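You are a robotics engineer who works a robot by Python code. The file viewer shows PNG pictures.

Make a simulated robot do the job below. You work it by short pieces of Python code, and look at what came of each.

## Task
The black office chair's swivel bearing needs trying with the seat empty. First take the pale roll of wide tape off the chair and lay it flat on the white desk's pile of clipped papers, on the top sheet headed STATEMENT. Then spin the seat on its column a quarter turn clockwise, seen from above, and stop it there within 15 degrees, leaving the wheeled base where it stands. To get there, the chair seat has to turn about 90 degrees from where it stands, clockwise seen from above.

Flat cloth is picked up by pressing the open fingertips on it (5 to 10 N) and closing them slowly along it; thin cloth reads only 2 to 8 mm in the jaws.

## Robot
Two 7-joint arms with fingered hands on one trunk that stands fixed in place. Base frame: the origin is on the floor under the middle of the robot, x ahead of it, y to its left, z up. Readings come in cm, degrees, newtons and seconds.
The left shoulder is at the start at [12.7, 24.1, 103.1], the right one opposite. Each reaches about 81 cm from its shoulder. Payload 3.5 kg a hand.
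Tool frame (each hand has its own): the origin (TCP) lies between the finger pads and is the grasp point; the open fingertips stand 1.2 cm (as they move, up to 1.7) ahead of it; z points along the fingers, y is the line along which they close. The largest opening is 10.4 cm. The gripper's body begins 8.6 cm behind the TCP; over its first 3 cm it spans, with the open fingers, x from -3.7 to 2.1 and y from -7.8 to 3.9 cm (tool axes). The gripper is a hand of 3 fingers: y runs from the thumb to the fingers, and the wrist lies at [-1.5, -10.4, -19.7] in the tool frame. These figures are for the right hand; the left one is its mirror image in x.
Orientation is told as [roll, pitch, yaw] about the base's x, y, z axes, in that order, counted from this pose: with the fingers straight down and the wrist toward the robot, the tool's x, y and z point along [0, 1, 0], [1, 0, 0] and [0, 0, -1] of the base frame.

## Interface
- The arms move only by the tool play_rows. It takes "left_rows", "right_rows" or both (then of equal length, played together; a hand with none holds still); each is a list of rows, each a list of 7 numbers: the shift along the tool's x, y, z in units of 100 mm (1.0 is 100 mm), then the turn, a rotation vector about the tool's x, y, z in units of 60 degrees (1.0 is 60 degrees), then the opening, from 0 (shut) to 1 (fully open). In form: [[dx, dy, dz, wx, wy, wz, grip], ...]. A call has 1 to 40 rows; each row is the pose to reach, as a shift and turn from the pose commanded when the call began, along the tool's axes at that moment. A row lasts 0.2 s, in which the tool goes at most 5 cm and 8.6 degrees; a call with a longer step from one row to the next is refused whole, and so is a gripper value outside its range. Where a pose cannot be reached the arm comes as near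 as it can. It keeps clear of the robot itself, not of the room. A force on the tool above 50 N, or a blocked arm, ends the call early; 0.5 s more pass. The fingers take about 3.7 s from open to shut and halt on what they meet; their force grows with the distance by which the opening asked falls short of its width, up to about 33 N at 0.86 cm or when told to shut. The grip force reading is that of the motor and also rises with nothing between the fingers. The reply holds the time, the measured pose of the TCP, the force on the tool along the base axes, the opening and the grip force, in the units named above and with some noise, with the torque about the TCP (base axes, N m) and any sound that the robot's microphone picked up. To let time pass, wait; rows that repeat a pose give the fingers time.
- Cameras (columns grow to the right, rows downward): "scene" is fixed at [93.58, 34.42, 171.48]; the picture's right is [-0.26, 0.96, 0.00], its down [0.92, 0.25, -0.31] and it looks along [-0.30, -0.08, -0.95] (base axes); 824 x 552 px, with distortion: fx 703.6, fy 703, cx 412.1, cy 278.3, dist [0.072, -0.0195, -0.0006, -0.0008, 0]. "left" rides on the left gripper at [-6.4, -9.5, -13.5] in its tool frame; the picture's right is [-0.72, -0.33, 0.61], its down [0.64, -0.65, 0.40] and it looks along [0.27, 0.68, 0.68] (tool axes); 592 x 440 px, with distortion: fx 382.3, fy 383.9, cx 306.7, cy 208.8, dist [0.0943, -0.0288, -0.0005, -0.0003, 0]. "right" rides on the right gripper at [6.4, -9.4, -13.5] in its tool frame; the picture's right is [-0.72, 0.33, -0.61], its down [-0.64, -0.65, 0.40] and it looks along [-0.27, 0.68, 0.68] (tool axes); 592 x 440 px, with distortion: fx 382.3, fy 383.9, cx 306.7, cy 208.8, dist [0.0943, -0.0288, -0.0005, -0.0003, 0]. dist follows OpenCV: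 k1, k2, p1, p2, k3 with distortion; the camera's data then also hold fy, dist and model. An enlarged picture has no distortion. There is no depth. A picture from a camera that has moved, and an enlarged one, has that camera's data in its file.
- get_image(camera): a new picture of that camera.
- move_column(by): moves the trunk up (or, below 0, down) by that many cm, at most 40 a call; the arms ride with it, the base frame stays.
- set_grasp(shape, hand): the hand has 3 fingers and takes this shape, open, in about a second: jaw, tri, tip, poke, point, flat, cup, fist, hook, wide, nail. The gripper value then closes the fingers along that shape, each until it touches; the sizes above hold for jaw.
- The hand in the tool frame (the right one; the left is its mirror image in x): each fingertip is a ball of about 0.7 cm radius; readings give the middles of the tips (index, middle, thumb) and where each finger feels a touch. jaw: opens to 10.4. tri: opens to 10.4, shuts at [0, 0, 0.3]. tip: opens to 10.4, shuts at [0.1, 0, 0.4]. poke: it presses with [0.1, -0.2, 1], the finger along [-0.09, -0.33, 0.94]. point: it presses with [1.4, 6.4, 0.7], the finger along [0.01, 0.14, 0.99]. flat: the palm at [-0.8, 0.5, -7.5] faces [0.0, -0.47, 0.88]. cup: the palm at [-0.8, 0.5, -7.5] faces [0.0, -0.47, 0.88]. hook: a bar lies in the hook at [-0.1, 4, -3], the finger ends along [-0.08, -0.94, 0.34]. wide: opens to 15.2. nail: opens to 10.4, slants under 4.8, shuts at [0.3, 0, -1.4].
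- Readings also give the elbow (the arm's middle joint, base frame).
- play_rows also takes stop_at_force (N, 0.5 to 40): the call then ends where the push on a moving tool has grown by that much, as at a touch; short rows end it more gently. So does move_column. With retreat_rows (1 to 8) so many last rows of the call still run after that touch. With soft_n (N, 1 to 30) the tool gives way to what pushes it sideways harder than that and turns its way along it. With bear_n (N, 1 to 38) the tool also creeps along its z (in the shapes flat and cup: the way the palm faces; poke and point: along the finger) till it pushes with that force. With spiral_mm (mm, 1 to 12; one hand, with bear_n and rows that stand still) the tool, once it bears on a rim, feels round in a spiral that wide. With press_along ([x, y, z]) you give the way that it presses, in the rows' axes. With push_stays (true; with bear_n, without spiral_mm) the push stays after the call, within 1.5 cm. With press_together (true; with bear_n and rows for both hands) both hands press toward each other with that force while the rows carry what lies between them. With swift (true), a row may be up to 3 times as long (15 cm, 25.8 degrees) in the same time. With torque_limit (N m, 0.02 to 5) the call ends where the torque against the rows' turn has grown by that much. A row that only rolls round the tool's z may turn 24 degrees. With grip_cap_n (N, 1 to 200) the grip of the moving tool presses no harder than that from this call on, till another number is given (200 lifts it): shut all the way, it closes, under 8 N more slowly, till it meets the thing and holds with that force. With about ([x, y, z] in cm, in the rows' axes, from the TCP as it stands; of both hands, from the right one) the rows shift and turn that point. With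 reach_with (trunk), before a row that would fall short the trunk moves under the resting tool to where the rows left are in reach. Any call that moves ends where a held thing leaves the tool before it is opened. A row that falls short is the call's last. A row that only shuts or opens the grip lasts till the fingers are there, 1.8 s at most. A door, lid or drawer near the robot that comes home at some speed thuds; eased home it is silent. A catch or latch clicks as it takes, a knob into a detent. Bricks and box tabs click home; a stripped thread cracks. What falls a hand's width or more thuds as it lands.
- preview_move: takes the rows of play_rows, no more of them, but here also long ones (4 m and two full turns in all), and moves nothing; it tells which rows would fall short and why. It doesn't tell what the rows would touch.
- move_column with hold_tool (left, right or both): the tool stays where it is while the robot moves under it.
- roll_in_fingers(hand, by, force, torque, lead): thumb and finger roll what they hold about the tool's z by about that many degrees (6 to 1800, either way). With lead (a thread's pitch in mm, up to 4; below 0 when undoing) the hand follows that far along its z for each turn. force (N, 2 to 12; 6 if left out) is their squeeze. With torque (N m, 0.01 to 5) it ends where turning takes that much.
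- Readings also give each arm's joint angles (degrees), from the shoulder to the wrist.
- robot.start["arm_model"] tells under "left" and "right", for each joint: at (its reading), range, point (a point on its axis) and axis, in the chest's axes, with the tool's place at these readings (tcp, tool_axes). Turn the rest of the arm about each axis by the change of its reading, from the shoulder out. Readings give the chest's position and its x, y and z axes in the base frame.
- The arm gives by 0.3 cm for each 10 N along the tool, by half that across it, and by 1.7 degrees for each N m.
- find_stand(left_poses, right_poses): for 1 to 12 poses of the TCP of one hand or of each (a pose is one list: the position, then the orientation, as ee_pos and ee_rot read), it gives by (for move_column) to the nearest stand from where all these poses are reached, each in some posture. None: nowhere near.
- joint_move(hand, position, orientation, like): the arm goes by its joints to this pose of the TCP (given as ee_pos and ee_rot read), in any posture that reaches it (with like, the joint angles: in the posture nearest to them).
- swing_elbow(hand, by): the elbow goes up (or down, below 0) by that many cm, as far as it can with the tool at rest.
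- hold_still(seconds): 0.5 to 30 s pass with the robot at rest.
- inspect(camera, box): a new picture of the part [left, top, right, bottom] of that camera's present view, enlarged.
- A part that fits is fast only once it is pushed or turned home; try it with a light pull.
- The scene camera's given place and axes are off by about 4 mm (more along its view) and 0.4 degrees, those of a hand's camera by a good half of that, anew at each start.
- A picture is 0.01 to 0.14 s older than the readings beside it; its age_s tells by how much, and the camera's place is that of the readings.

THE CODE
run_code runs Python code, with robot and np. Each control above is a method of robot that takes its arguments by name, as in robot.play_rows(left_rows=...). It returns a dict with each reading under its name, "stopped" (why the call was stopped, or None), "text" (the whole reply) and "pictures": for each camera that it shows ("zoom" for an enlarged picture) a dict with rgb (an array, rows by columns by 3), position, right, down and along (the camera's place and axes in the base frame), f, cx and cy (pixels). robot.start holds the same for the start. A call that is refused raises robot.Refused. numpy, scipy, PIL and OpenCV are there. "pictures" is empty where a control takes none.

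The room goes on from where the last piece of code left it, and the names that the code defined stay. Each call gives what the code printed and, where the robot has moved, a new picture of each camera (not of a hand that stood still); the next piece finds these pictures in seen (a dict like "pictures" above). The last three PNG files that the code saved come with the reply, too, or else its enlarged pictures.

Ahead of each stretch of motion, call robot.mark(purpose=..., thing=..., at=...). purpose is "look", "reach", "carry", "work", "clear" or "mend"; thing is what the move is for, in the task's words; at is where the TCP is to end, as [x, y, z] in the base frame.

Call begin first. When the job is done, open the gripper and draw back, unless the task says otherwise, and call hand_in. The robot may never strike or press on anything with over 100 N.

Request:
begin()

```text
The code runs in /workdir/runs/start0.
time_s: 0.0
left_ee_pos: [45.85, 33.76, 98.15]
left_ee_rot: [0.1, 0.0, 0.1]
left_force: [-0.1, 0.7, 0.4]
left_torque: [0.02, -0.01, -0.01]
left_opening: 10.38
left_finger_force: 0.1
left_shape: jaw
left_fingertips: [[-0.61, 5.71, 0.29], [1.11, 5.93, 0.39], [-0.06, -5.9, 0.17]]
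left_joint angles: [69.9, 62.7, -6.2, 131.0, 75.9, -114.8, 43.1]
left_elbow: [25.59, 50.57, 96.75]
right_ee_pos: [57.18, -6.94, 103.46]
right_ee_rot: [0.1, 0.1, 0.1]
right_force: [0.5, -0.1, 0.6]
right_torque: [-0.01, 0.0, -0.01]
right_opening: 10.37
right_finger_force: 0.1
right_shape: jaw
right_fingertips: [[0.64, 5.85, 0.28], [-1.06, 5.91, 0.36], [-0.02, -5.96, 0.18]]
right_joint angles: [111.2, 16.6, -54.5, 97.7, 58.4, -115.2, 63.7]
right_elbow: [42.13, -30.43, 106.32]
trunk travel left (down, up): [-13.1, 62.3]
chest position: [10.73, 0.06, 103.62]
chest axes: [[0.9537, -0.0004, -0.3008], [0.0004, 1.0, 0.0], [0.3008, -0.0001, 0.9537]]
at 0 s; pictures: scene, right, left
```

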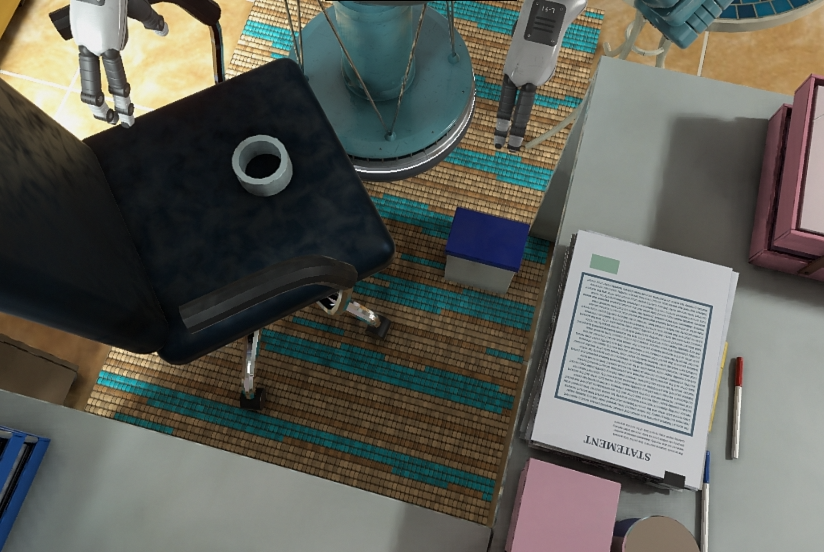

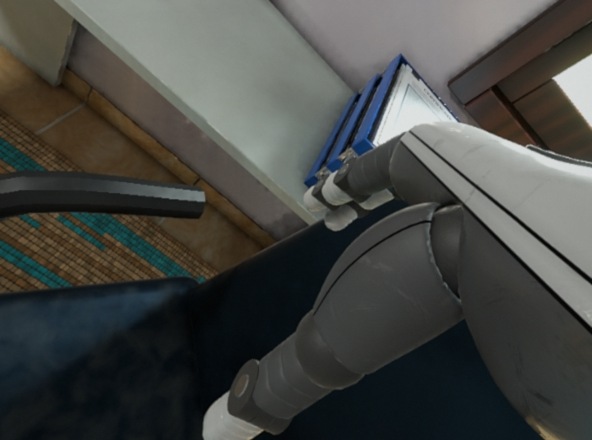

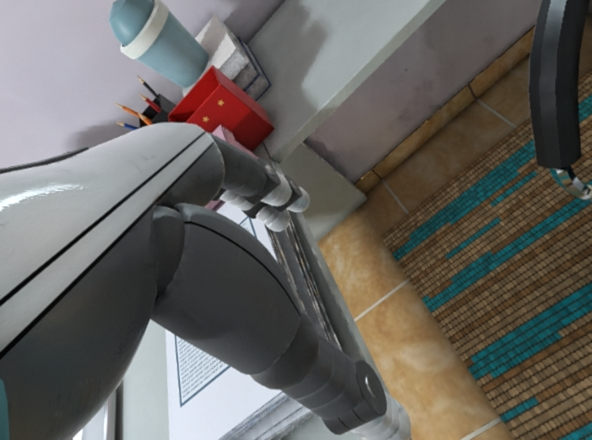

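```python
import numpy as np, cv2
from PIL import Image
s=robot.start
print(s.keys())
for k,p in s['pictures'].items():
    print(k,{a:(b if a!='rgb' else b.shape) for a,b in p.items()})
print(s['arm_model'])
Image.fromarray(s['pictures']['scene']['rgb']).resize((1648,1104),Image.LANCZOS).save('scene2.png')
```

```text
dict_keys(['stopped', 'text', 'time_s', 'left_ee_pos', 'left_ee_rot', 'left_force', 'left_torque', 'left_opening', 'left_finger_force', 'left_shape', 'left_fingertips', 'left_joint angles', 'left_elbow', 'right_ee_pos', 'right_ee_rot', 'right_force', 'right_torque', 'right_opening', 'right_finger_force', 'right_shape', 'right_fingertips', 'right_joint angles', 'right_elbow', 'trunk travel left (down, up)', 'chest position', 'chest axes', 'pictures', 'arm_model'])
scene {'position': array([ 93.58,  34.42, 171.48]), 'right': array([-0.2638,  0.9646,  0.    ]), 'down': array([ 0.917 ,  0.2508, -0.3102]), 'along': array([-0.2992, -0.0818, -0.9507]), 'f': 703.6, 'cx': 412.1, 'cy': 278.3, 'fy': 703.0, 'dist': array([ 0.072 , -0.0195, -0.0006, -0.0008,  0.    ]), 'model': 'radial', 'age_s': 0.085, 'rgb': (552, 824, 3)}
right {'position': array([ 47.73,  -0.4 , 117.11]), 'right': array([ 0.3262, -0.7191,  0.6136]), 'down': array([-0.653 , -0.6408, -0.4038]), 'along': array([ 0.6836, -0.269 , -0.6785]), 'f': 382.3, 'cx': 306.7, 'cy': 208.8, 'fy': 383.9, 'dist': array([ 0.0943, -0.0288, -0.0005, -0.0003,  0.    ]), 'model': 'radial', 'age_s': 0.028, 'rgb': (440, 592, 3)}
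left {'position': array([ 36.36,  27.35, 111.81]), 'right': array([-0.3277, -0.7195, -0.6123]), 'down': array([-0.6534,  0.6406, -0.4032]), 'along': array([ 0.6824,  0.268 , -0.6801]), 'f': 382.3, 'cx': 306.7, 'cy': 208.8, 'fy': 383.9, 'dist': array([ 0.0943, -0.0288, -0.0005, -0.0003,  0.    ]), 'model': 'radial', 'age_s': 0.037, 'rgb': (440, 592, 3)}
{'left': {'at': [69.92, 62.69, -6.18, 131.01, 75.93, -114.84, 43.12], 'range': [[-66.0, 170.0], [-23.0, 147.0], [-147.0, 147.0], [2.0, 144.0], [-164.0, 164.0], [-115.0, 115.0], [-172.0, 172.0]], 'point': [[2.0, 17.35, 0.0], [2.0, 24.05, 0.0], [5.9, 32.09, -1.43], [16.24, 50.71, -2.16], [18.36, 47.01, 6.17], [19.17, 35.27, 21.0], [23.65, 35.27, 17.8]], 'axis': [[0.0, -1.0, 0.0], [0.3434, 0.0, 0.9392], [-0.431, -0.8885, 0.1575], [0.7927, -0.4562, -0.4044], [-0.0426, 0.6203, -0.7832], [-0.3972, -0.7298, -0.5564], [-0.814, 0.0002, 0.5808]], 'slides': [False, False, False, False, False, False, False], 'tcp': [35.06, 33.76, 5.32], 'tool_axes': [[0.0002, 1.0, 0.0], [0.9538, -0.0002, 0.3006], [0.3006, 0.0, -0.9538]]}, 'right': {'at': [111.17, 16.56, -54.49, 97.68, 58.41, -115.17, 63.67], 'range': [[-66.0, 170.0], [-23.0, 147.0], [-147.0, 147.0], [2.0, 144.0], [-164.0, 164.0], [-115.0, 115.0], [-172.0, 172.0]], 'point': [[2.0, -17.35, 0.0], [2.0, -24.05, 0.0], [10.09, -26.63, 3.13], [28.98, -30.41, 12.24], [30.52, -23.69, 18.57], [28.38, -8.33, 29.43], [32.86, -8.33, 26.24]], 'axis': [[0.0, -1.0, 0.0], [0.3611, 0.0, -0.9325], [0.8938, -0.285, 0.3461], [-0.4483, -0.5568, 0.6993], [-0.1129, 0.8113, 0.5736], [0.5204, -0.4435, 0.7297], [0.8141, -0.0003, -0.5808]], 'slides': [False, False, False, False, False, False, False], 'tcp': [44.27, -6.83, 13.76], 'tool_axes': [[0.0002, 1.0, -0.0002], [0.9537, -0.0001, 0.3006], [0.3006, -0.0003,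 -0.9537]]}}
at 0 s; pictures: scene2.png
```

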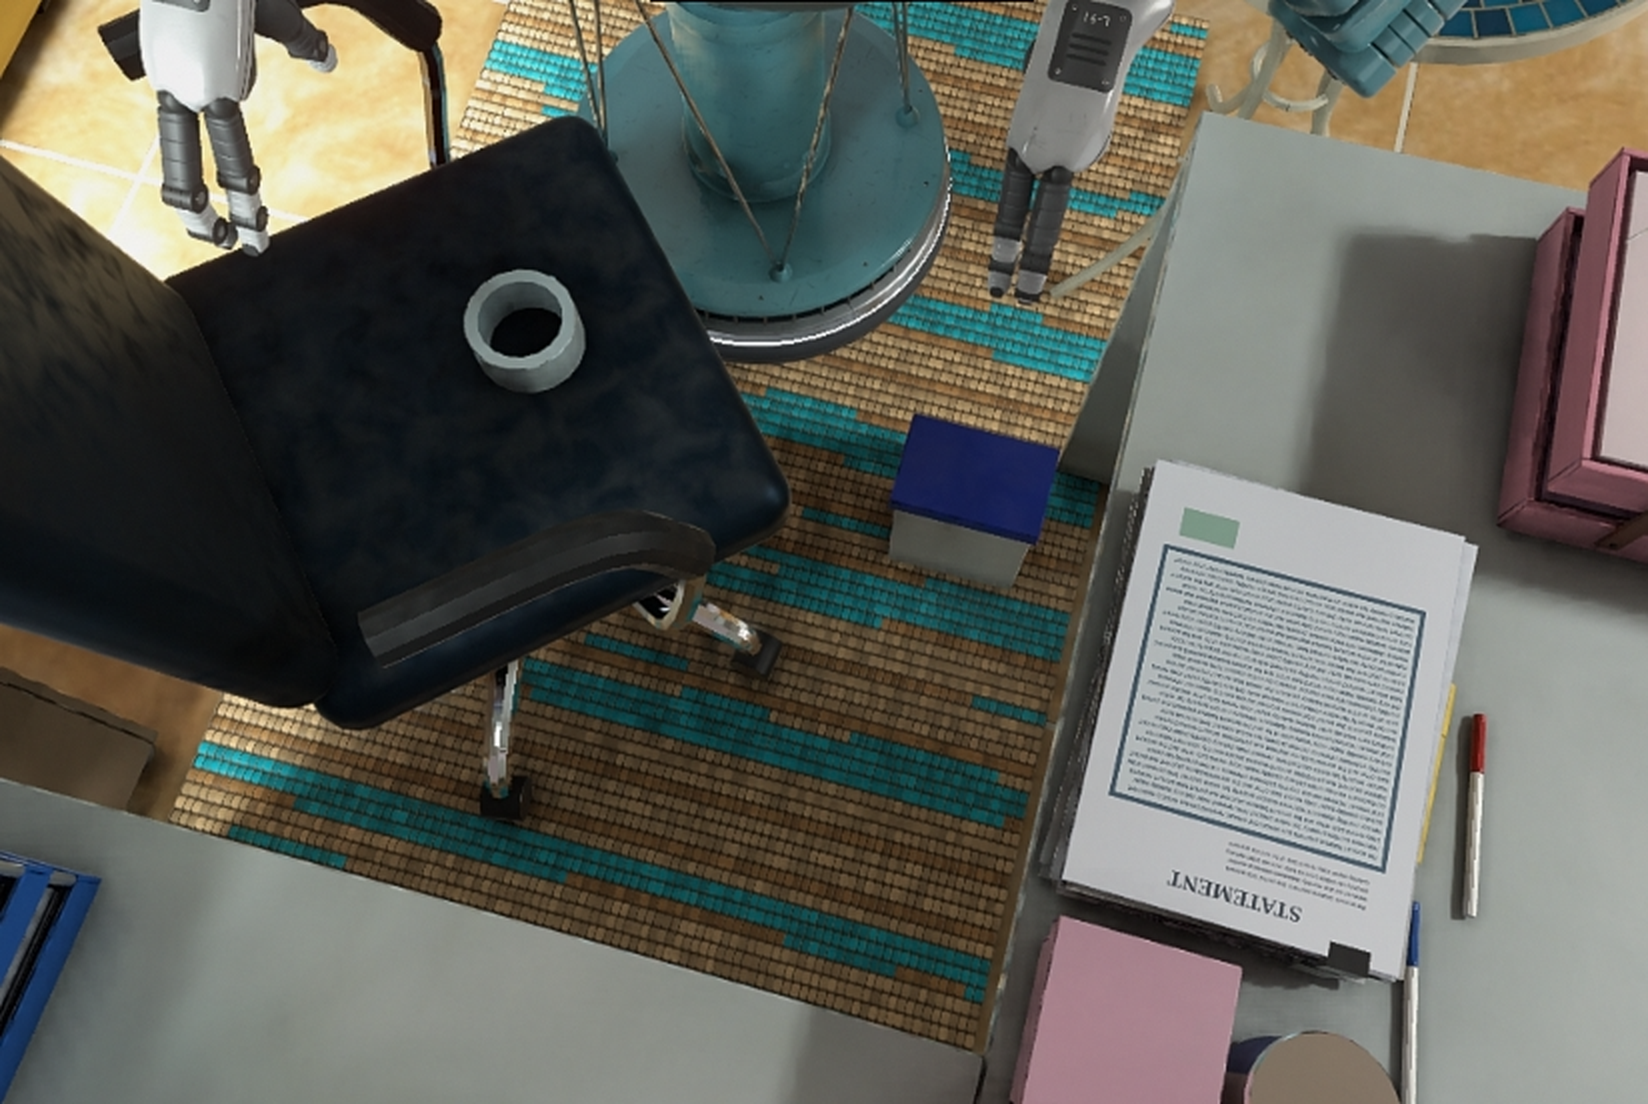

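```python
def ray(p,u,v):
    f=p['f'];fy=p.get('fy',f)
    K=np.array([[f,0,p['cx']],[0,fy,p['cy']],[0,0,1.]])
    d=p.get('dist',None)
    if d is None: d=np.zeros(5)
    x,y=cv2.undistortPoints(np.array([[[u,v]]],float),K,np.array(d,float))[0,0]
    r=x*np.array(p['right'])+y*np.array(p['down'])+np.array(p['along'])
    return np.array(p['position'],float),r/np.linalg.norm(r)
def onz(p,u,v,z):
    o,r=ray(p,u,v);return o+r*(z-o[2])/r[2]
def proj(p,X):
    f=p['f'];fy=p.get('fy',f)
    K=np.array([[f,0,p['cx']],[0,fy,p['cy']],[0,0,1.]])
    d=p.get('dist',None)
    if d is None: d=np.zeros(5)
    X=np.atleast_2d(X)-np.array(p['position'])
    R=np.array([p['right'],p['down'],p['along']])
    c=X@R.T
    return cv2.projectPoints(c.reshape(-1,1,3),np.zeros(3),np.zeros(3),K,np.array(d,float))[0].reshape(-1,2)
def tri(obs):
    A=np.zeros((3,3));b=np.zeros(3)
    rs=[ray(*o) for o in obs]
    for o,r in rs:
        M=np.eye(3)-np.outer(r,r);A+=M;b+=M@o
    X=np.linalg.solve(A,b)
    return X,[round(float(np.linalg.norm(np.cross(X-o,r))),2) for o,r in rs]
P0=s['pictures']
def zoom(cam,box,name,gain=None):
    z=robot.inspect(camera=cam,box=box)['pictures']['zoom']
    im=z['rgb']
    if gain: im=(255*(im/255.)**gain).astype(np.uint8)
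    Image.fromarray(im).save(name)
    print(name,im.shape,{a:b for a,b in z.items() if a!='rgb'})
    return z
z1=zoom('scene',[200,110,330,220],'z1.png')
z2=zoom('scene',[0,0,420,420],'z2.png',0.55)
z3=zoom('scene',[500,200,780,520],'z3.png')
```

```text
z1.png (549, 824, 3) {'position': array([ 93.58,  34.42, 171.48]), 'right': array([-0.2638,  0.9646,  0.    ]), 'down': array([ 0.917 ,  0.2508, -0.3102]), 'along': array([-0.2992, -0.0818, -0.9507]), 'f': 3525.2, 'cx': 1143.8, 'cy': 839.3, 'age_s': 0.085}
z2.png (549, 824, 3) {'position': array([ 93.58,  34.42, 171.48]), 'right': array([-0.2638,  0.9646,  0.    ]), 'down': array([ 0.917 ,  0.2508, -0.3102]), 'along': array([-0.2992, -0.0818, -0.9507]), 'f': 927.8, 'cx': 544.0, 'cy': 362.7, 'age_s': 0.085}
z3.png (549, 824, 3) {'position': array([ 93.58,  34.42, 171.48]), 'right': array([-0.2638,  0.9646,  0.    ]), 'down': array([ 0.917 ,  0.2508, -0.3102]), 'along': array([-0.2992, -0.0818, -0.9507]), 'f': 1214.9, 'cx': 111.4, 'cy': 134.9, 'age_s': 0.085}
at 0 s; pictures: z1.png, z2.png, z3.png
```

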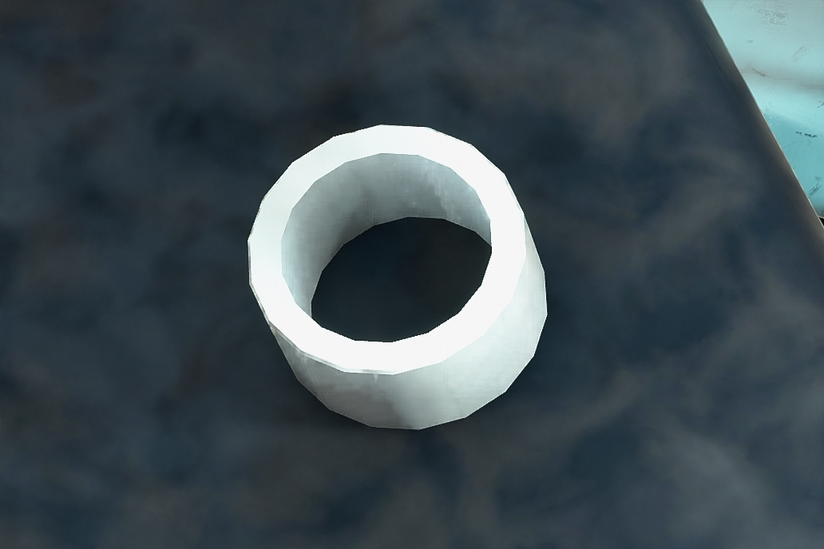

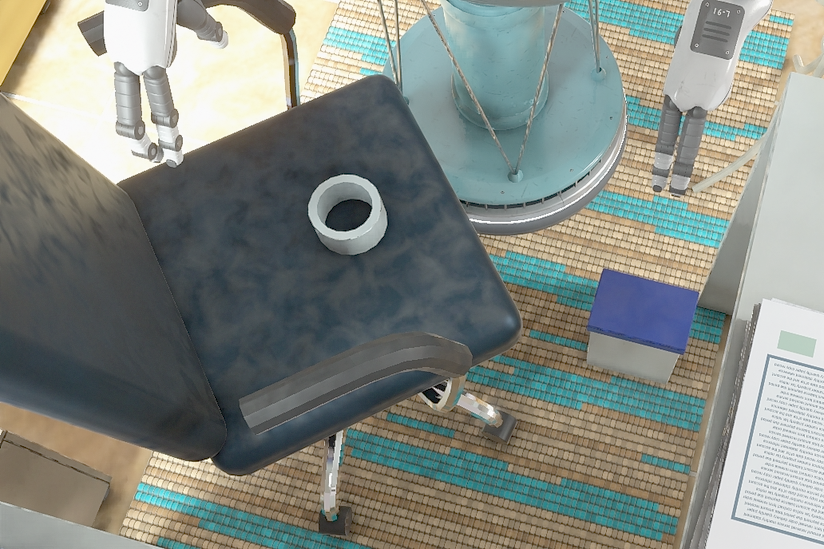

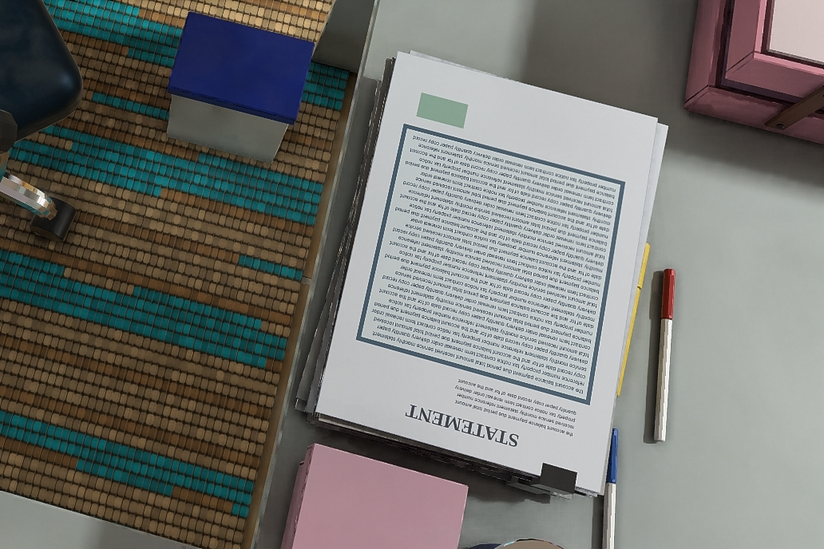

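```python
def up(p,name,k=2,gain=0.6):
    im=(255*(p['rgb']/255.)**gain).astype(np.uint8)
    Image.fromarray(im).resize((im.shape[1]*k,im.shape[0]*k),Image.LANCZOS).save(name)
up(P0['right'],'r2.png',2,0.55);up(P0['left'],'l2.png',2,0.8);up(P0['scene'],'s2.png',2,0.5)
```

```text
at 0 s; pictures: r2.png, l2.png, s2.png
```

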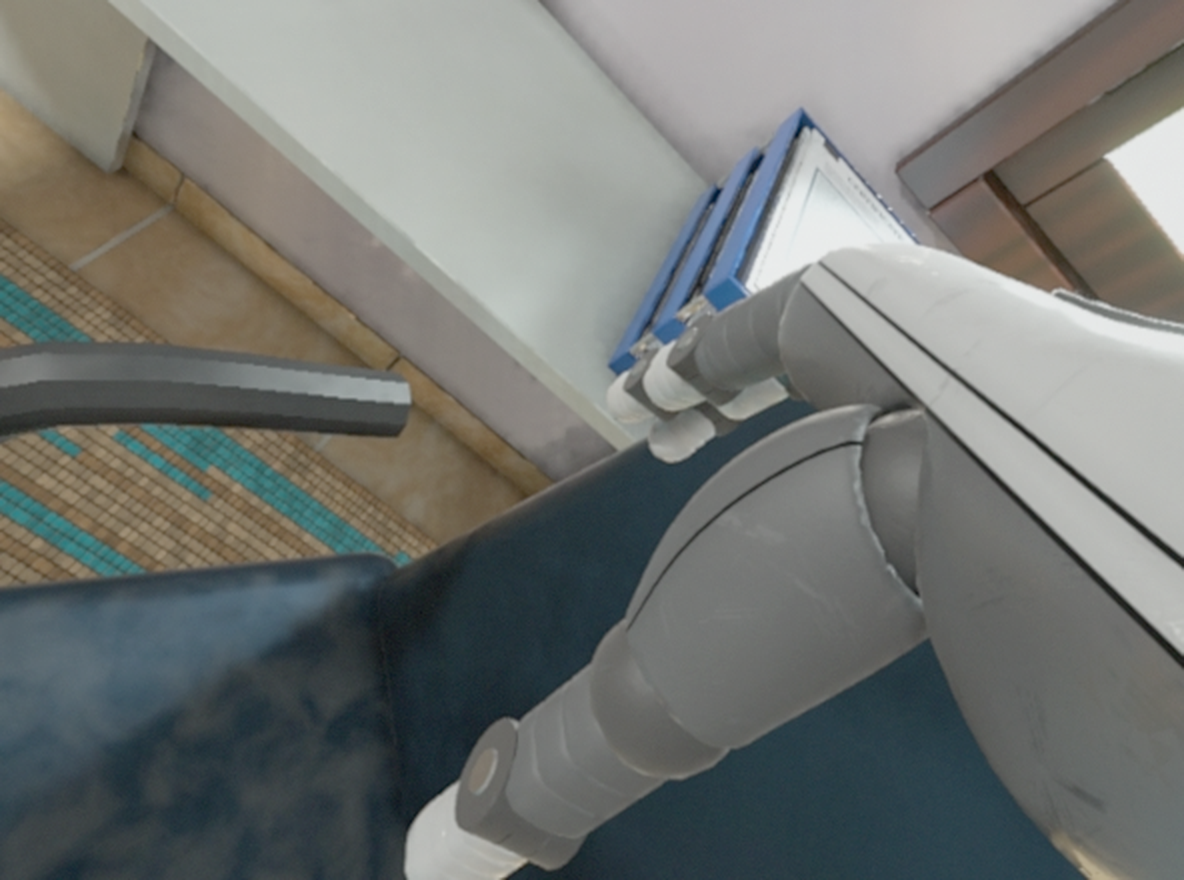

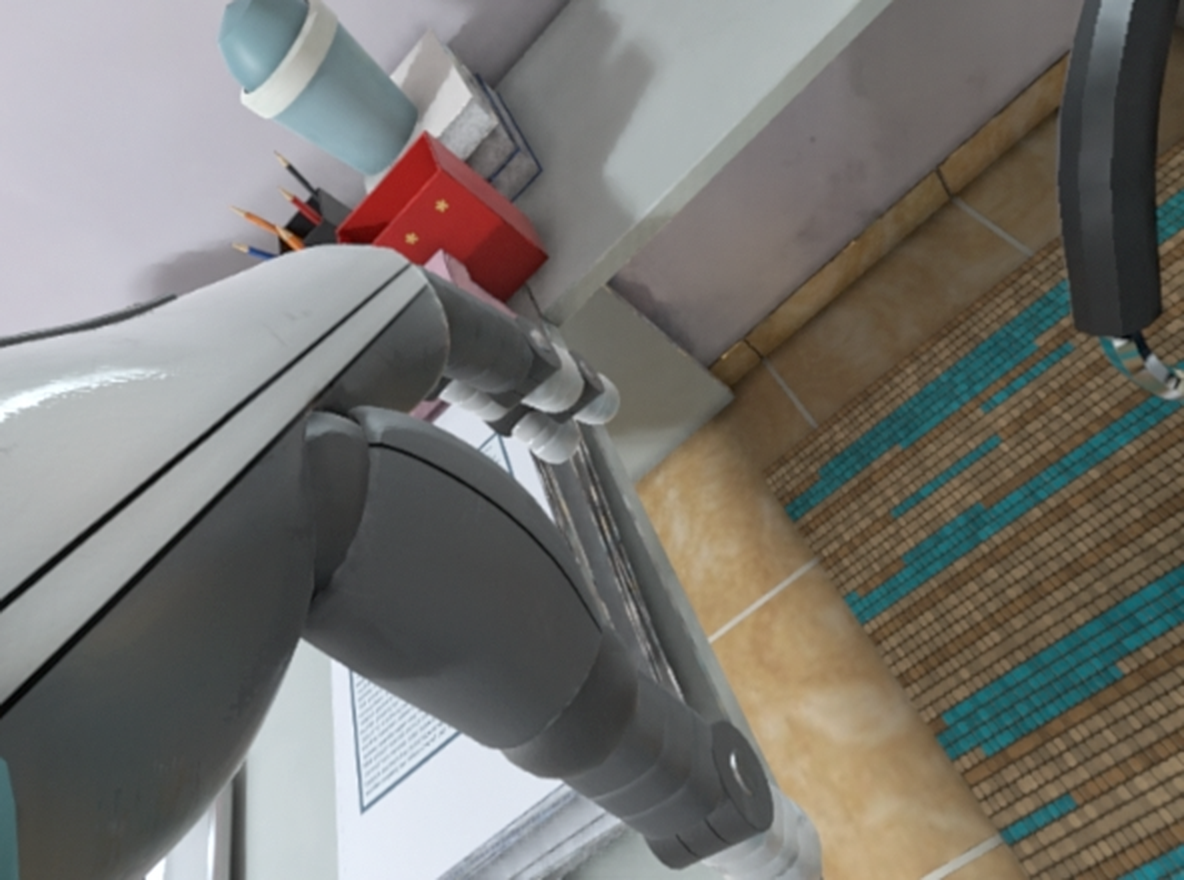

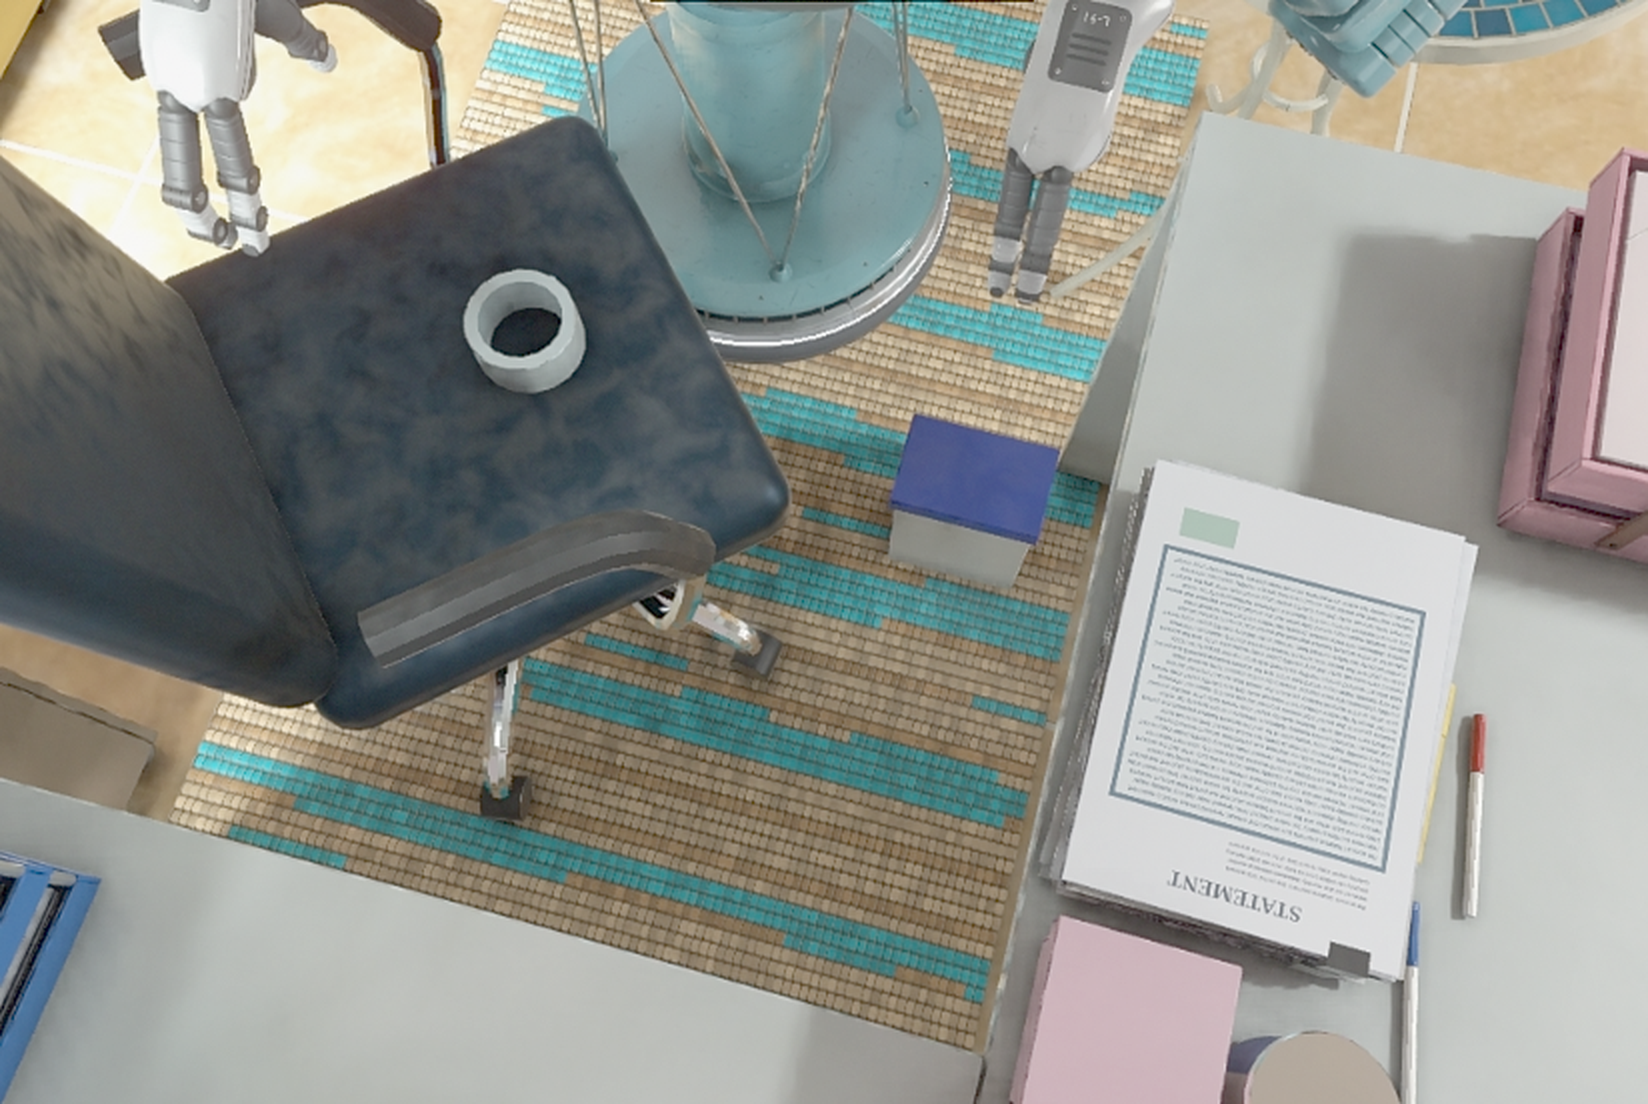

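```python
S,Rr,L=P0['scene'],P0['right'],P0['left']
def h(u,v): return ((u+0.5)/2-0.5,(v+0.5)/2-0.5)
np.set_printoptions(precision=2,suppress=True)
print('arm rear',tri([(S,*h(368,640)),(Rr,*h(410,395))]))
print('arm rear inner',tri([(S,*h(358,614)),(Rr,*h(400,435))]))
print('arm front',tri([(S,*h(714,555)),(L,*h(1115,335))]))
print('seat/back corner',tri([(S,*h(330,690)),(Rr,*h(392,570))]))
print('desk corner',tri([(S,*h(984,1055)),(L,*h(545,315))]))
print('frame corner',tri([(S,*h(1426,610)),(L,*h(361,812))]))
print('tray corner',tri([(S,*h(100,878)),(Rr,*h(728,280))]))
for z in (40,45,50,55):
    print(z,[onz(S,*h(*q),z) for q in [(585,112),(795,505),(345,735),(165,278)]], onz(S,*h(520,318),z+6))
for q in [(505,800),(758,655)]:
    print('castor',onz(S,*h(*q),3))
for z in (72,75,78,80):
    c=[onz(S,*h(*q),z) for q in [(1157,461),(1463,537),(1398,978),(1061,882)]]
    print(z,c,np.linalg.norm(c[0]-c[1]),np.linalg.norm(c[1]-c[2]))
```

```text
arm rear (array([77.9 , -3.01, 76.32]), [0.34, 0.34])
arm rear inner (array([76.02, -4.47, 75.17]), [0.0, 0.0])
arm front (array([61.78, 15.96, 63.76]), [0.54, 0.54])
seat/back corner (array([ 79.02, -13.04,  53.78]), [0.11, 0.11])
desk corner (array([92.98, 45.05, 71.35]), [0.2, 0.2])
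frame corner (array([57.92, 66.1 , 79.74]), [0.32, 0.32])
tray corner (array([ 96.91, -12.46,  85.73]), [3.43, 3.43])
40 [array([ 10.05, -15.36,  40.  ]), array([47.72, 18.82, 40.  ]), array([ 80.94, -15.54,  40.  ]), array([ 40.93, -50.47,  40.  ])] [ 38.06 -11.93  46.  ]
45 [array([ 13.22, -13.46,  45.  ]), array([49.46, 19.41, 45.  ]), array([ 81.42, -13.64,  45.  ]), array([ 42.94, -47.25,  45.  ])] [ 40.28 -10.08  51.  ]
50 [array([ 16.4 , -11.57,  50.  ]), array([51.21, 20.01, 50.  ]), array([ 81.9 , -11.74,  50.  ]), array([ 44.94, -44.02,  50.  ])] [42.49 -8.23 56.  ]
55 [array([19.58, -9.68, 55.  ]), array([52.95, 20.6 , 55.  ]), array([82.38, -9.84, 55.  ]), array([ 46.94, -40.79,  55.  ])] [44.7  -6.39 61.  ]
castor [79.81 -8.63  3.  ]
castor [54.96 15.35  3.  ]
72 [array([48.24, 48.13, 72.  ]), array([48.36, 70.87, 72.  ]), array([80.73, 70.62, 72.  ]), array([80.69, 47.76, 72.  ])] 22.748086829997586 32.369791140806775
75 [array([49.61, 47.71, 75.  ]), array([49.72, 69.77, 75.  ]), array([81.11, 69.53, 75.  ]), array([81.08, 47.36, 75.  ])] 22.06207697384567 31.393621323532752
78 [array([50.98, 47.3 , 78.  ]), array([51.09, 68.67, 78.  ]), array([81.5 , 68.44, 78.  ]), array([81.47, 46.96, 78.  ])] 21.376067117693754 30.417451506258722
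80 [array([51.89, 47.02, 80.  ]), array([51.99, 67.94, 80.  ]), array([81.76, 67.71, 80.  ]), array([81.73, 46.69, 80.  ])] 20.91872721359246 29.766671628076022
at 0 s; pictures: none, as the robot has not moved
```

```python
def plane(p,a,b):
    o,r1=ray(p,*a);_,r2=ray(p,*b);n=np.cross(r1,r2);n/=np.linalg.norm(n);return o,n
o1,n1=plane(S,h(270,703),h(0,622))
for q in [(400,566),(480,526),(560,483),(640,441),(800,370),(920,300),(1000,270)]:
    o,r=ray(Rr,*h(*q));t=((o1-o)@n1)/(r@n1);print(q,o+t*r)
o2,n2=plane(S,h(165,278),h(0,155))
for q in [(1060,835),(1085,878)]:
    o,r=ray(Rr,*h(*q));t=((o2-o)@n2)/(r@n2);print(q,o+t*r)
# roll fit
g=z1['rgb'].astype(int).mean(2)
m=(g>120).astype(np.uint8);m[:,600:]=0
cs,hh=cv2.findContours(m,cv2.RETR_CCOMP,cv2.CHAIN_APPROX_NONE)
print([len(c) for c in cs])
top=[(382,125),(430,127),(473,143),(505,176),(524,216),(524,263),(507,305),(480,337),(438,364),(390,374),(342,371),(298,351),(266,320),(250,278),(248,240),(263,197),(292,163),(334,137)]
inn=[(384,153),(418,155),(452,169),(477,193),(491,224),(492,257),(479,291),(455,316),(425,335),(388,342),(352,339),(319,325),(294,300),(281,268),(281,238),(293,207),(316,181),(348,161)]
bot=[(546,280),(547,314),(534,356),(505,392),(466,418),(418,430),(370,427),(328,409),(297,378)]
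botin=[(311,305),(322,272),(345,245),(376,225),(411,217),(446,219),(478,235)]
def circ(P):
    A=np.c_[2*P[:,0],2*P[:,1],np.ones(len(P))];b=(P[:,:2]**2).sum(1)
    x=np.linalg.lstsq(A,b,rcond=None)[0];r=np.sqrt(x[2]+x[0]**2+x[1]**2)
    return x[:2],round(r,2),round(np.std(np.linalg.norm(P[:,:2]-x[:2],axis=1)),3)
for z in (56,58,59,60,62):
    print(z,circ(np.array([onz(z1,*q,z) for q in top])),circ(np.array([onz(z1,*q,z) for q in inn])))
for z in (51,52,53,54,55,56):
    print('b',z,circ(np.array([onz(z1,*q,z) for q in bot])),circ(np.array([onz(z1,*q,z) for q in botin])))
z4=zoom('right',[392,290,592,440],'z4.png',0.6)
z5=zoom('scene',[20,0,320,160],'z5.png',0.6)
z6=zoom('scene',[150,230,420,420],'z6.png',0.6)
```

```text
(400, 566) [ 81.18 -14.11  51.08]
(480, 526) [ 82.21 -15.43  62.89]
(560, 483) [ 83.1  -16.32  72.96]
(640, 441) [ 83.83 -17.11  81.31]
(800, 370) [ 84.9  -19.06  93.75]
(920, 300) [ 85.6  -19.33 101.5 ]
(1000, 270) [ 85.91 -20.25 105.28]
(1060, 835) [ 60.37 -24.53 104.  ]
(1085, 878) [ 59.82 -25.86 103.9 ]
[2, 2, 4, 1, 1, 4, 1, 4, 1, 2, 8, 1, 2, 1, 1, 1, 1, 1, 1, 1, 2, 2, 1, 1, 1, 1, 905, 6, 4, 4, 6, 4, 7, 4, 4, 4, 6, 8, 14, 4, 4, 4, 4, 7, 4, 4, 605]
56 (array([42.63, -8.11]), np.float64(5.09), np.float64(0.029)) (array([42.6 , -8.14]), np.float64(3.87), np.float64(0.019))
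58 (array([43.51, -7.37]), np.float64(5.0), np.float64(0.028)) (array([43.48, -7.4 ]), np.float64(3.8), np.float64(0.019))
59 (array([43.95, -7.01]), np.float64(4.96), np.float64(0.028)) (array([43.93, -7.03]), np.float64(3.77), np.float64(0.018))
60 (array([44.4 , -6.64]), np.float64(4.92), np.float64(0.028)) (array([44.37, -6.66]), np.float64(3.74), np.float64(0.018))
62 (array([45.28, -5.9 ]), np.float64(4.83), np.float64(0.027)) (array([45.25, -5.93]), np.float64(3.67), np.float64(0.018))
b 51 (array([42.55, -8.19]), np.float64(5.1), np.float64(0.01)) (array([42.57, -8.18]), np.float64(3.85), np.float64(0.021))
b 52 (array([42.98, -7.83]), np.float64(5.06), np.float64(0.01)) (array([42.99, -7.82]), np.float64(3.82), np.float64(0.021))
b 53 (array([43.4 , -7.48]), np.float64(5.02), np.float64(0.01)) (array([43.41, -7.47]), np.float64(3.79), np.float64(0.021))
b 54 (array([43.82, -7.12]), np.float64(4.97), np.float64(0.009)) (array([43.84, -7.12]), np.float64(3.76), np.float64(0.021))
b 55 (array([44.25, -6.77]), np.float64(4.93), np.float64(0.009)) (array([44.26, -6.76]), np.float64(3.72), np.float64(0.021))
b 56 (array([44.67, -6.42]), np.float64(4.89), np.float64(0.009)) (array([44.69, -6.41]), np.float64(3.69), np.float64(0.02))
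z4.png (444, 592, 3) {'position': array([ 47.73,  -0.4 , 117.11]), 'right': array([ 0.33, -0.72,  0.61]), 'down': array([-0.65, -0.64, -0.4 ]), 'along': array([ 0.68, -0.27, -0.68]), 'f': 1165.7, 'cx': -247.4, 'cy': -236.7, 'age_s': 0.028}
z5.png (549, 824, 3) {'position': array([ 93.58,  34.42, 171.48]), 'right': array([-0.26,  0.96,  0.  ]), 'down': array([ 0.92,  0.25, -0.31]), 'along': array([-0.3 , -0.08, -0.95]), 'f': 1981.8, 'cx': 1079.8, 'cy': 774.8, 'age_s': 0.085}
z6.png (549, 824, 3) {'position': array([ 93.58,  34.42, 171.48]), 'right': array([-0.26,  0.96,  0.  ]), 'down': array([ 0.92,  0.25, -0.31]), 'along': array([-0.3 , -0.08, -0.95]), 'f': 2036.7, 'cx': 775.8, 'cy': 139.7, 'age_s': 0.085}
at 0 s; pictures: z4.png, z5.png, z6.png
```

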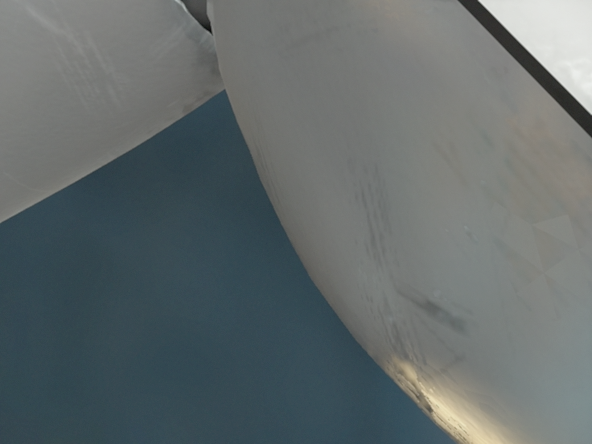

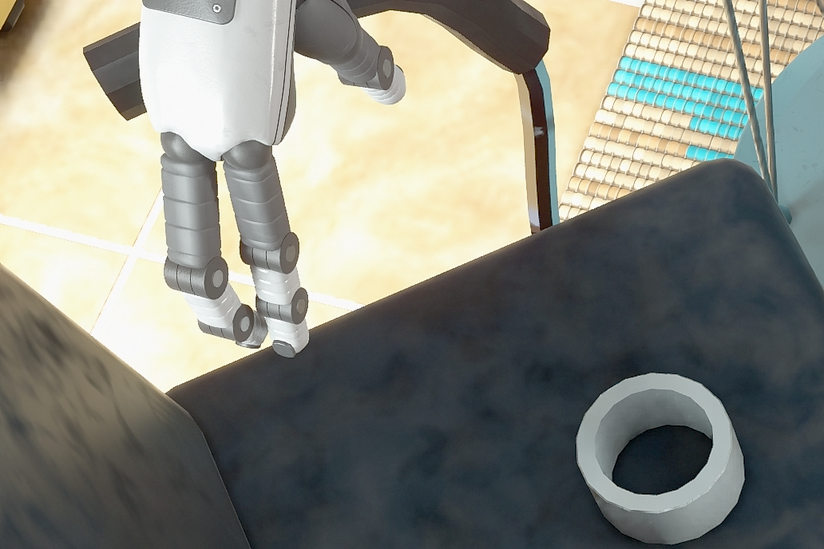

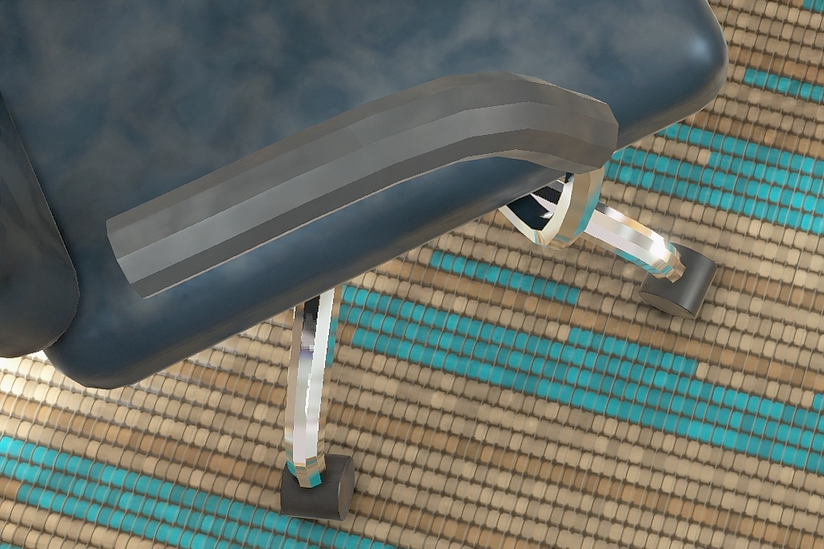

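```python
from scipy.spatial.transform import Rotation as Ro, Slerp
from scipy.interpolate import CubicSpline, PchipInterpolator
R0=np.array([[0,1,0],[1,0,0],[0,0,-1.]]).T
def Rof(rpy): return Ro.from_euler('xyz',rpy,degrees=True).as_matrix()@R0
def rpyof(R): return Ro.from_matrix(R@R0.T).as_euler('xyz',degrees=True)
last=dict(s)
cmd={hd:(np.array(s[hd+'_ee_pos'],float),Rof(s[hd+'_ee_rot'])) for hd in('left','right')}
def rows_of(hd,poses,grip,base=None):
    p0,Rb=base or cmd[hd];out=[]
    gs=grip if hasattr(grip,'__len__') else [grip]*len(poses)
    for (p,R),g in zip(poses,gs):
        out.append([float(x) for x in [*(Rb.T@(np.array(p)-p0)/10),*(Ro.from_matrix(Rb.T@R).as_rotvec(degrees=True)/60),g]])
    return out
def path(start,wps,vmax=3.5,wmax=6.5,ease=True):
    P=[start[0]]+[np.array(w[0],float) for w in wps];Rs=[start[1]]+[w[1] for w in wps]
    d=[0]
    for i in range(1,len(P)):
        a=np.degrees(Ro.from_matrix(Rs[i-1].T@Rs[i]).magnitude())
        d.append(d[-1]+max(np.linalg.norm(P[i]-P[i-1])/vmax,a/wmax,1e-3))
    d=np.array(d);sp=PchipInterpolator(d,np.array(P));sl=Slerp(d,Ro.from_matrix(np.array(Rs)))
    n=int(np.ceil(d[-1]))+(2 if ease else 0)
    w=np.ones(n)
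    if ease and n>=4: w[0]=w[-1]=0.33;w[1]=w[-2]=0.7
    t=np.clip(np.cumsum(w)/w.sum()*d[-1],0,d[-1])
    return [(sp(x),sl(x).as_matrix()) for x in t]
def show(r,hd):
    print('t',r['time_s'],'stopped',r['stopped'])
    for k in r:
        if k.startswith(hd+'_') or k.startswith('chest p') or k.startswith('trunk') or 'sound' in k: print(' ',k,r[k])
def play(hd,poses,grip,**kw):
    global last
    r=robot.play_rows(**{hd+'_rows':rows_of(hd,poses,grip)},**kw);last=r
    if r['stopped'] or 'soft_n' in kw or 'bear_n' in kw: cmd[hd]=(np.array(r[hd+'_ee_pos'],float),Rof(r[hd+'_ee_rot']))
    else: cmd[hd]=(np.array(poses[-1][0],float),poses[-1][1])
    return r
ps=path(cmd['left'],[((43.5,-7.4,67),Rof([0,0,-40])),((43.5,-7.4,55.7),Rof([0,0,-40]))])
print(len(ps),robot.preview_move(left_rows=rows_of('left',ps,1))['text'])
for yaw in (0,15,30):
    ps=[((43.5,-7.4,67),Rof([0,0,-40])),((43.5,-7.4,55.7),Rof([0,0,-40])),((43.5,-5,75),Rof([0,0,-40])),((50,25,90),Rof([0,0,-10])),((66,57.3,90),Rof([0,0,yaw])),((66,57.3,82.3),Rof([0,0,yaw]))]
    print(yaw,robot.preview_move(left_rows=rows_of('left',ps,1))['text'])
# chair geometry
print('near arm rear',onz(z5,105,85,75.5),'far arm rear',onz(z6,122,260,75.5))
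print('near arm front',onz(z5,535,50,64),'far arm front',onz(z6,605,140,64))
for z in (5,7,9):
    a,b=onz(z6,307,478,z),onz(z6,672,268,z);m=(a+b)/2;c=np.linalg.norm(a-b);n=np.array([(a-b)[1],-(a-b)[0],0])/c
    print(z,a,b,'R',c/2/np.sin(np.radians(36)),'C',m+n*c/2/np.tan(np.radians(36)))
oa,na=plane(z6,(305,460),(316,300));ob,nb=plane(z6,(660,257),(592,218))
dd=np.cross(na,nb)
for z in (10,15,20,25): print('hub',oa+dd*(z-oa[2])/dd[2])
for z in (8,12,16): print('plate',onz(S,*h(780,272),z),onz(S,*h(905,117),z),onz(S,*h(612,158),z))
```

```text
20 every row is in reach
left fingertips at the last pose, as now bent (base frame): [[47.5, -11.7, 55.6], [48.6, -10.4, 55.5], [38.9, -3.7, 55.6]]
0 left hand would fall short: row 1 (row 1: joint 4 at its end (1 is at the shoulder); short by 37.4 cm and 29.0 degrees; another posture of the arm reaches the last pose; with reach_with the robot looks for a place from which the rows are in reach)
left fingertips at the last pose, as now bent (base frame): [[71.9, 56.6, 82.0], [72.0, 58.3, 81.9], [60.2, 57.2, 82.1]]
15 left hand would fall short: row 1 (row 1: joint 4 at its end (1 is at the shoulder); short by 37.4 cm and 29.0 degrees; another posture of the arm reaches the last pose; with reach_with the robot looks for a place from which the rows are in reach)
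left fingertips at the last pose, as now bent (base frame): [[71.8, 58.1, 82.0], [71.5, 59.8, 81.9], [60.4, 55.7, 82.1]]
30 left hand would fall short: row 1 (row 1: joint 4 at its end (1 is at the shoulder); short by 37.4 cm and 29.0 degrees; another posture of the arm reaches the last pose; with reach_with the robot looks for a place from which the rows are in reach)
left fingertips at the last pose, as now bent (base frame): [[71.4, 59.6, 82.0], [70.6, 61.1, 81.9], [60.9, 54.3, 82.1]]
near arm rear [ 37.93 -38.88  75.5 ] far arm rear [77.7  -2.88 75.5 ]
near arm front [ 21.43 -21.9   64.  ] far arm front [62.27 16.03 64.  ]
5 [79.27 -9.13  5.  ] [54.46 14.66  5.  ] R 29.23704875751629 C [ 50.49 -14.31   5.  ]
7 [79.44 -8.61  7.  ] [54.93 14.9   7.  ] R 28.88581078589789 C [ 51.01 -13.72   7.  ]
9 [79.61 -8.08  9.  ] [55.4  15.13  9.  ] R 28.53457281427947 C [ 51.53 -13.14   9.  ]
hub [ 46.57 -17.25  10.  ]
hub [ 48.03 -15.65  15.  ]
hub [ 49.48 -14.05  20.  ]
hub [ 50.94 -12.45  25.  ]
plate [5.92 4.41 8.  ] [-21.06  14.33   8.  ] [ -4.49 -21.83   8.  ]
plate [ 8.06  5.15 12.  ] [-18.25  14.82  12.  ] [ -2.09 -20.45  12.  ]
plate [10.21  5.88 16.  ] [-15.45  15.31  16.  ] [  0.31 -19.07  16.  ]
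at 0 s; pictures: scene
```

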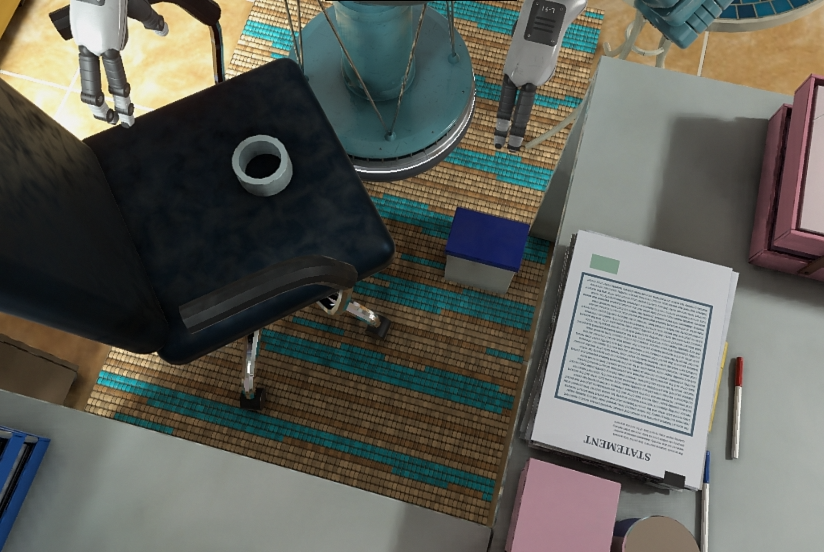

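```python
AM=s['arm_model']
def fk(hd,q,cp=None,ca=None):
    m=AM[hd];cp=np.array(last['chest position'] if cp is None else cp);ca=np.array(last['chest axes'] if ca is None else ca).T
    R=np.eye(3);t=np.zeros(3);pts=[]
    for i in range(7):
        p=np.array(m['point'][i]);a=np.array(m['axis'][i]);a=a/np.linalg.norm(a)
        pts.append(R@p+t)
        Ri=Ro.from_rotvec(a*np.radians(q[i]-m['at'][i])).as_matrix()
        t=t+R@(p-Ri@p);R=R@Ri
    tcp=R@np.array(m['tcp'])+t;Rt=R@np.array(m['tool_axes']).T
    return cp+ca@tcp,ca@Rt,[cp+ca@p for p in pts]
from scipy.optimize import least_squares
def ik(hd,p,R,q0,cp=None,ca=None):
    rg=np.array(AM[hd]['range'])
    q0=np.clip(q0,rg[:,0]+.01,rg[:,1]-.01)
    def f(q):
        a,b,_=fk(hd,q,cp,ca)
        return np.r_[a-p,Ro.from_matrix(R.T@b).as_rotvec()*30,(q-q0)*0.004]
    r=least_squares(f,q0,bounds=(rg[:,0],rg[:,1]));return r.x,np.linalg.norm(r.fun[:6])
print(fk('left',s['left_joint angles'])[0])
for yaw in (-25,-40,-55):
    a=path(cmd['left'],[((43.5,-7.4,67),Rof([0,0,yaw])),((43.5,-7.4,55.7),Rof([0,0,yaw]))],vmax=5,ease=False)
    b=path(a[-1],[((43.5,-6.5,68),Rof([0,0,yaw])),((50,25,90),Rof([0,0,-10])),((66,57.3,90),Rof([0,0,20])),((66,57.3,82.3),Rof([0,0,20]))],vmax=5,ease=False)
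    print(yaw,len(a+b),robot.preview_move(left_rows=rows_of('left',a+b,1))['text'])
    q=np.array(s['left_joint angles'])
    for i,(p,R) in enumerate(a+b):
        q,e=ik('left',p,R,q)
        if i%3==0 and yaw==-40: print(i,p,q.round(0),round(e,2),fk('left',q)[2][3])
```

```text
[45.8  33.81 98.14]
-25 33 every row is in reach
left fingertips at the last pose, as now bent (base frame): [[71.7, 58.6, 82.0], [71.2, 60.3, 81.9], [60.5, 55.2, 82.1]]
-40 33 every row is in reach
left fingertips at the last pose, as now bent (base frame): [[71.7, 58.6, 82.0], [71.2, 60.3, 81.9], [60.5, 55.2, 82.1]]
0 [45.46 26.97 96.61] [  80.   57.  -21.  137.   75. -115.   54.] 0.0 [29.37 48.7  97.19]
3 [44.48  9.76 89.81] [  87.   31.  -53.  140.   58. -114.   71.] 0.0 [38.62 37.59 95.17]
6 [43.81 -1.96 80.48] [  81.   16.  -73.  129.   37. -102.   69.] 0.0 [39.61 29.82 90.43]
9 [43.51 -7.21 69.55] [ 73.  13. -86. 115.  25. -81.  60.] 0.0 [37.54 28.12 86.21]
12 [43.5 -7.4 55.7] [ 62.  12. -95.  95.  13. -59.  59.] 0.0 [33.67 27.65 81.48]
15 [43.52 -6.15 69.47] [ 73.  15. -86. 116.  26. -79.  59.] 0.0 [37.46 29.36 86.44]
18 [44.97  2.59 80.42] [ 82.  27. -72. 133.  41. -95.  65.] 0.0 [38.39 35.35 91.65]
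21 [47.93 16.88 88.4 ] [ 87.  52. -54. 138.  62. -95.  58.] 0.0 [32.36 46.41 97.33]
24 [52.07 30.63 90.  ] [ 83.  72. -48. 127.  69. -83.  44.] 0.0 [ 23.72  52.17 100.13]
27 [60.27 47.15 90.  ] [ 84.  72. -47.  92.  69. -76.  22.] 0.0 [ 23.78  52.16 100.33]
30 [65.9  57.14 90.  ] [ 94.  60. -49.  59.  61. -74.  11.] 0.0 [ 29.68  49.08 100.93]
-55 33 every row is in reach
left fingertips at the last pose, as now bent (base frame): [[71.7, 58.6, 82.0], [71.2, 60.3, 81.9], [60.5, 55.2, 82.1]]
at 0 s; pictures: scene
```

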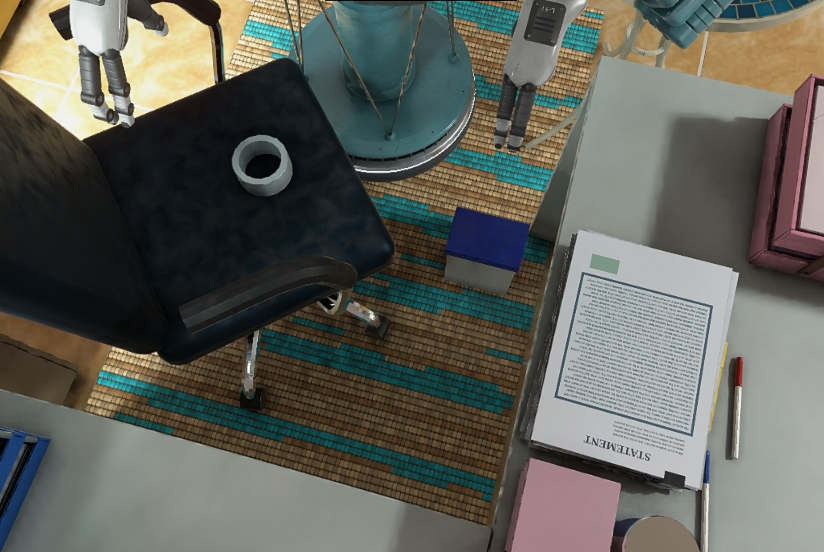

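```python
Rg=Rof([0,0,-40])
a=path(cmd['left'],[((44.6,10,83),Rof([0,0,-22])),((43.5,-7.4,66),Rg)],vmax=3.8)
print(len(a),robot.preview_move(left_rows=rows_of('left',a,1))['text'])
robot.mark(purpose='reach',thing='pale roll of wide tape',at=[43.5,-7.4,55.8])
r=robot.set_grasp(shape='wide',hand='left')
r=play('left',a,1.0);print(r['text'])
```

```text
16 every row is in reach
left fingertips at the last pose, as now bent (base frame): [[47.5, -11.6, 65.9], [48.6, -10.4, 65.8], [38.9, -3.7, 65.9]]
time_s: 4.6
left_ee_pos: [43.48, -7.51, 66.2]
left_ee_rot: [-0.1, -0.1, -40.2]
left_force: [-0.5, -0.2, -0.9]
left_torque: [0.0, -0.02, -0.04]
left_opening: 15.16
left_finger_force: 0.1
left_shape: wide
left_fingertips: [[-0.63, 8.15, -1.36], [1.07, 8.34, -1.25], [0.0, -8.39, -1.53]]
left_joint angles: [64.7, 13.4, -83.4, 111.1, 20.3, -76.3, 52.3]
left_elbow: [35.05, 28.37, 82.74]
right_ee_pos: [57.18, -6.91, 103.46]
right_ee_rot: [0.1, 0.1, 0.1]
right_force: [-0.1, 0.9, -0.2]
right_torque: [0.0, -0.02, -0.02]
right_opening: 10.37
right_finger_force: 0.0
right_shape: jaw
right_fingertips: [[0.64, 5.85, 0.28], [-1.06, 5.91, 0.36], [-0.02, -5.96, 0.18]]
right_joint angles: [111.2, 16.5, -54.5, 97.7, 58.4, -115.2, 63.7]
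right_elbow: [42.27, -30.31, 106.68]
left joints allow a turn about the tool's z of: [160.0, -60.0]
trunk travel left (down, up): [-13.1, 62.3]
chest position: [10.74, 0.06, 103.58]
chest axes: [[0.9536, -0.0001, -0.3012], [0.0, 1.0, -0.0001], [0.3012, 0.0, 0.9536]]
at 5 s; pictures: scene, left
```

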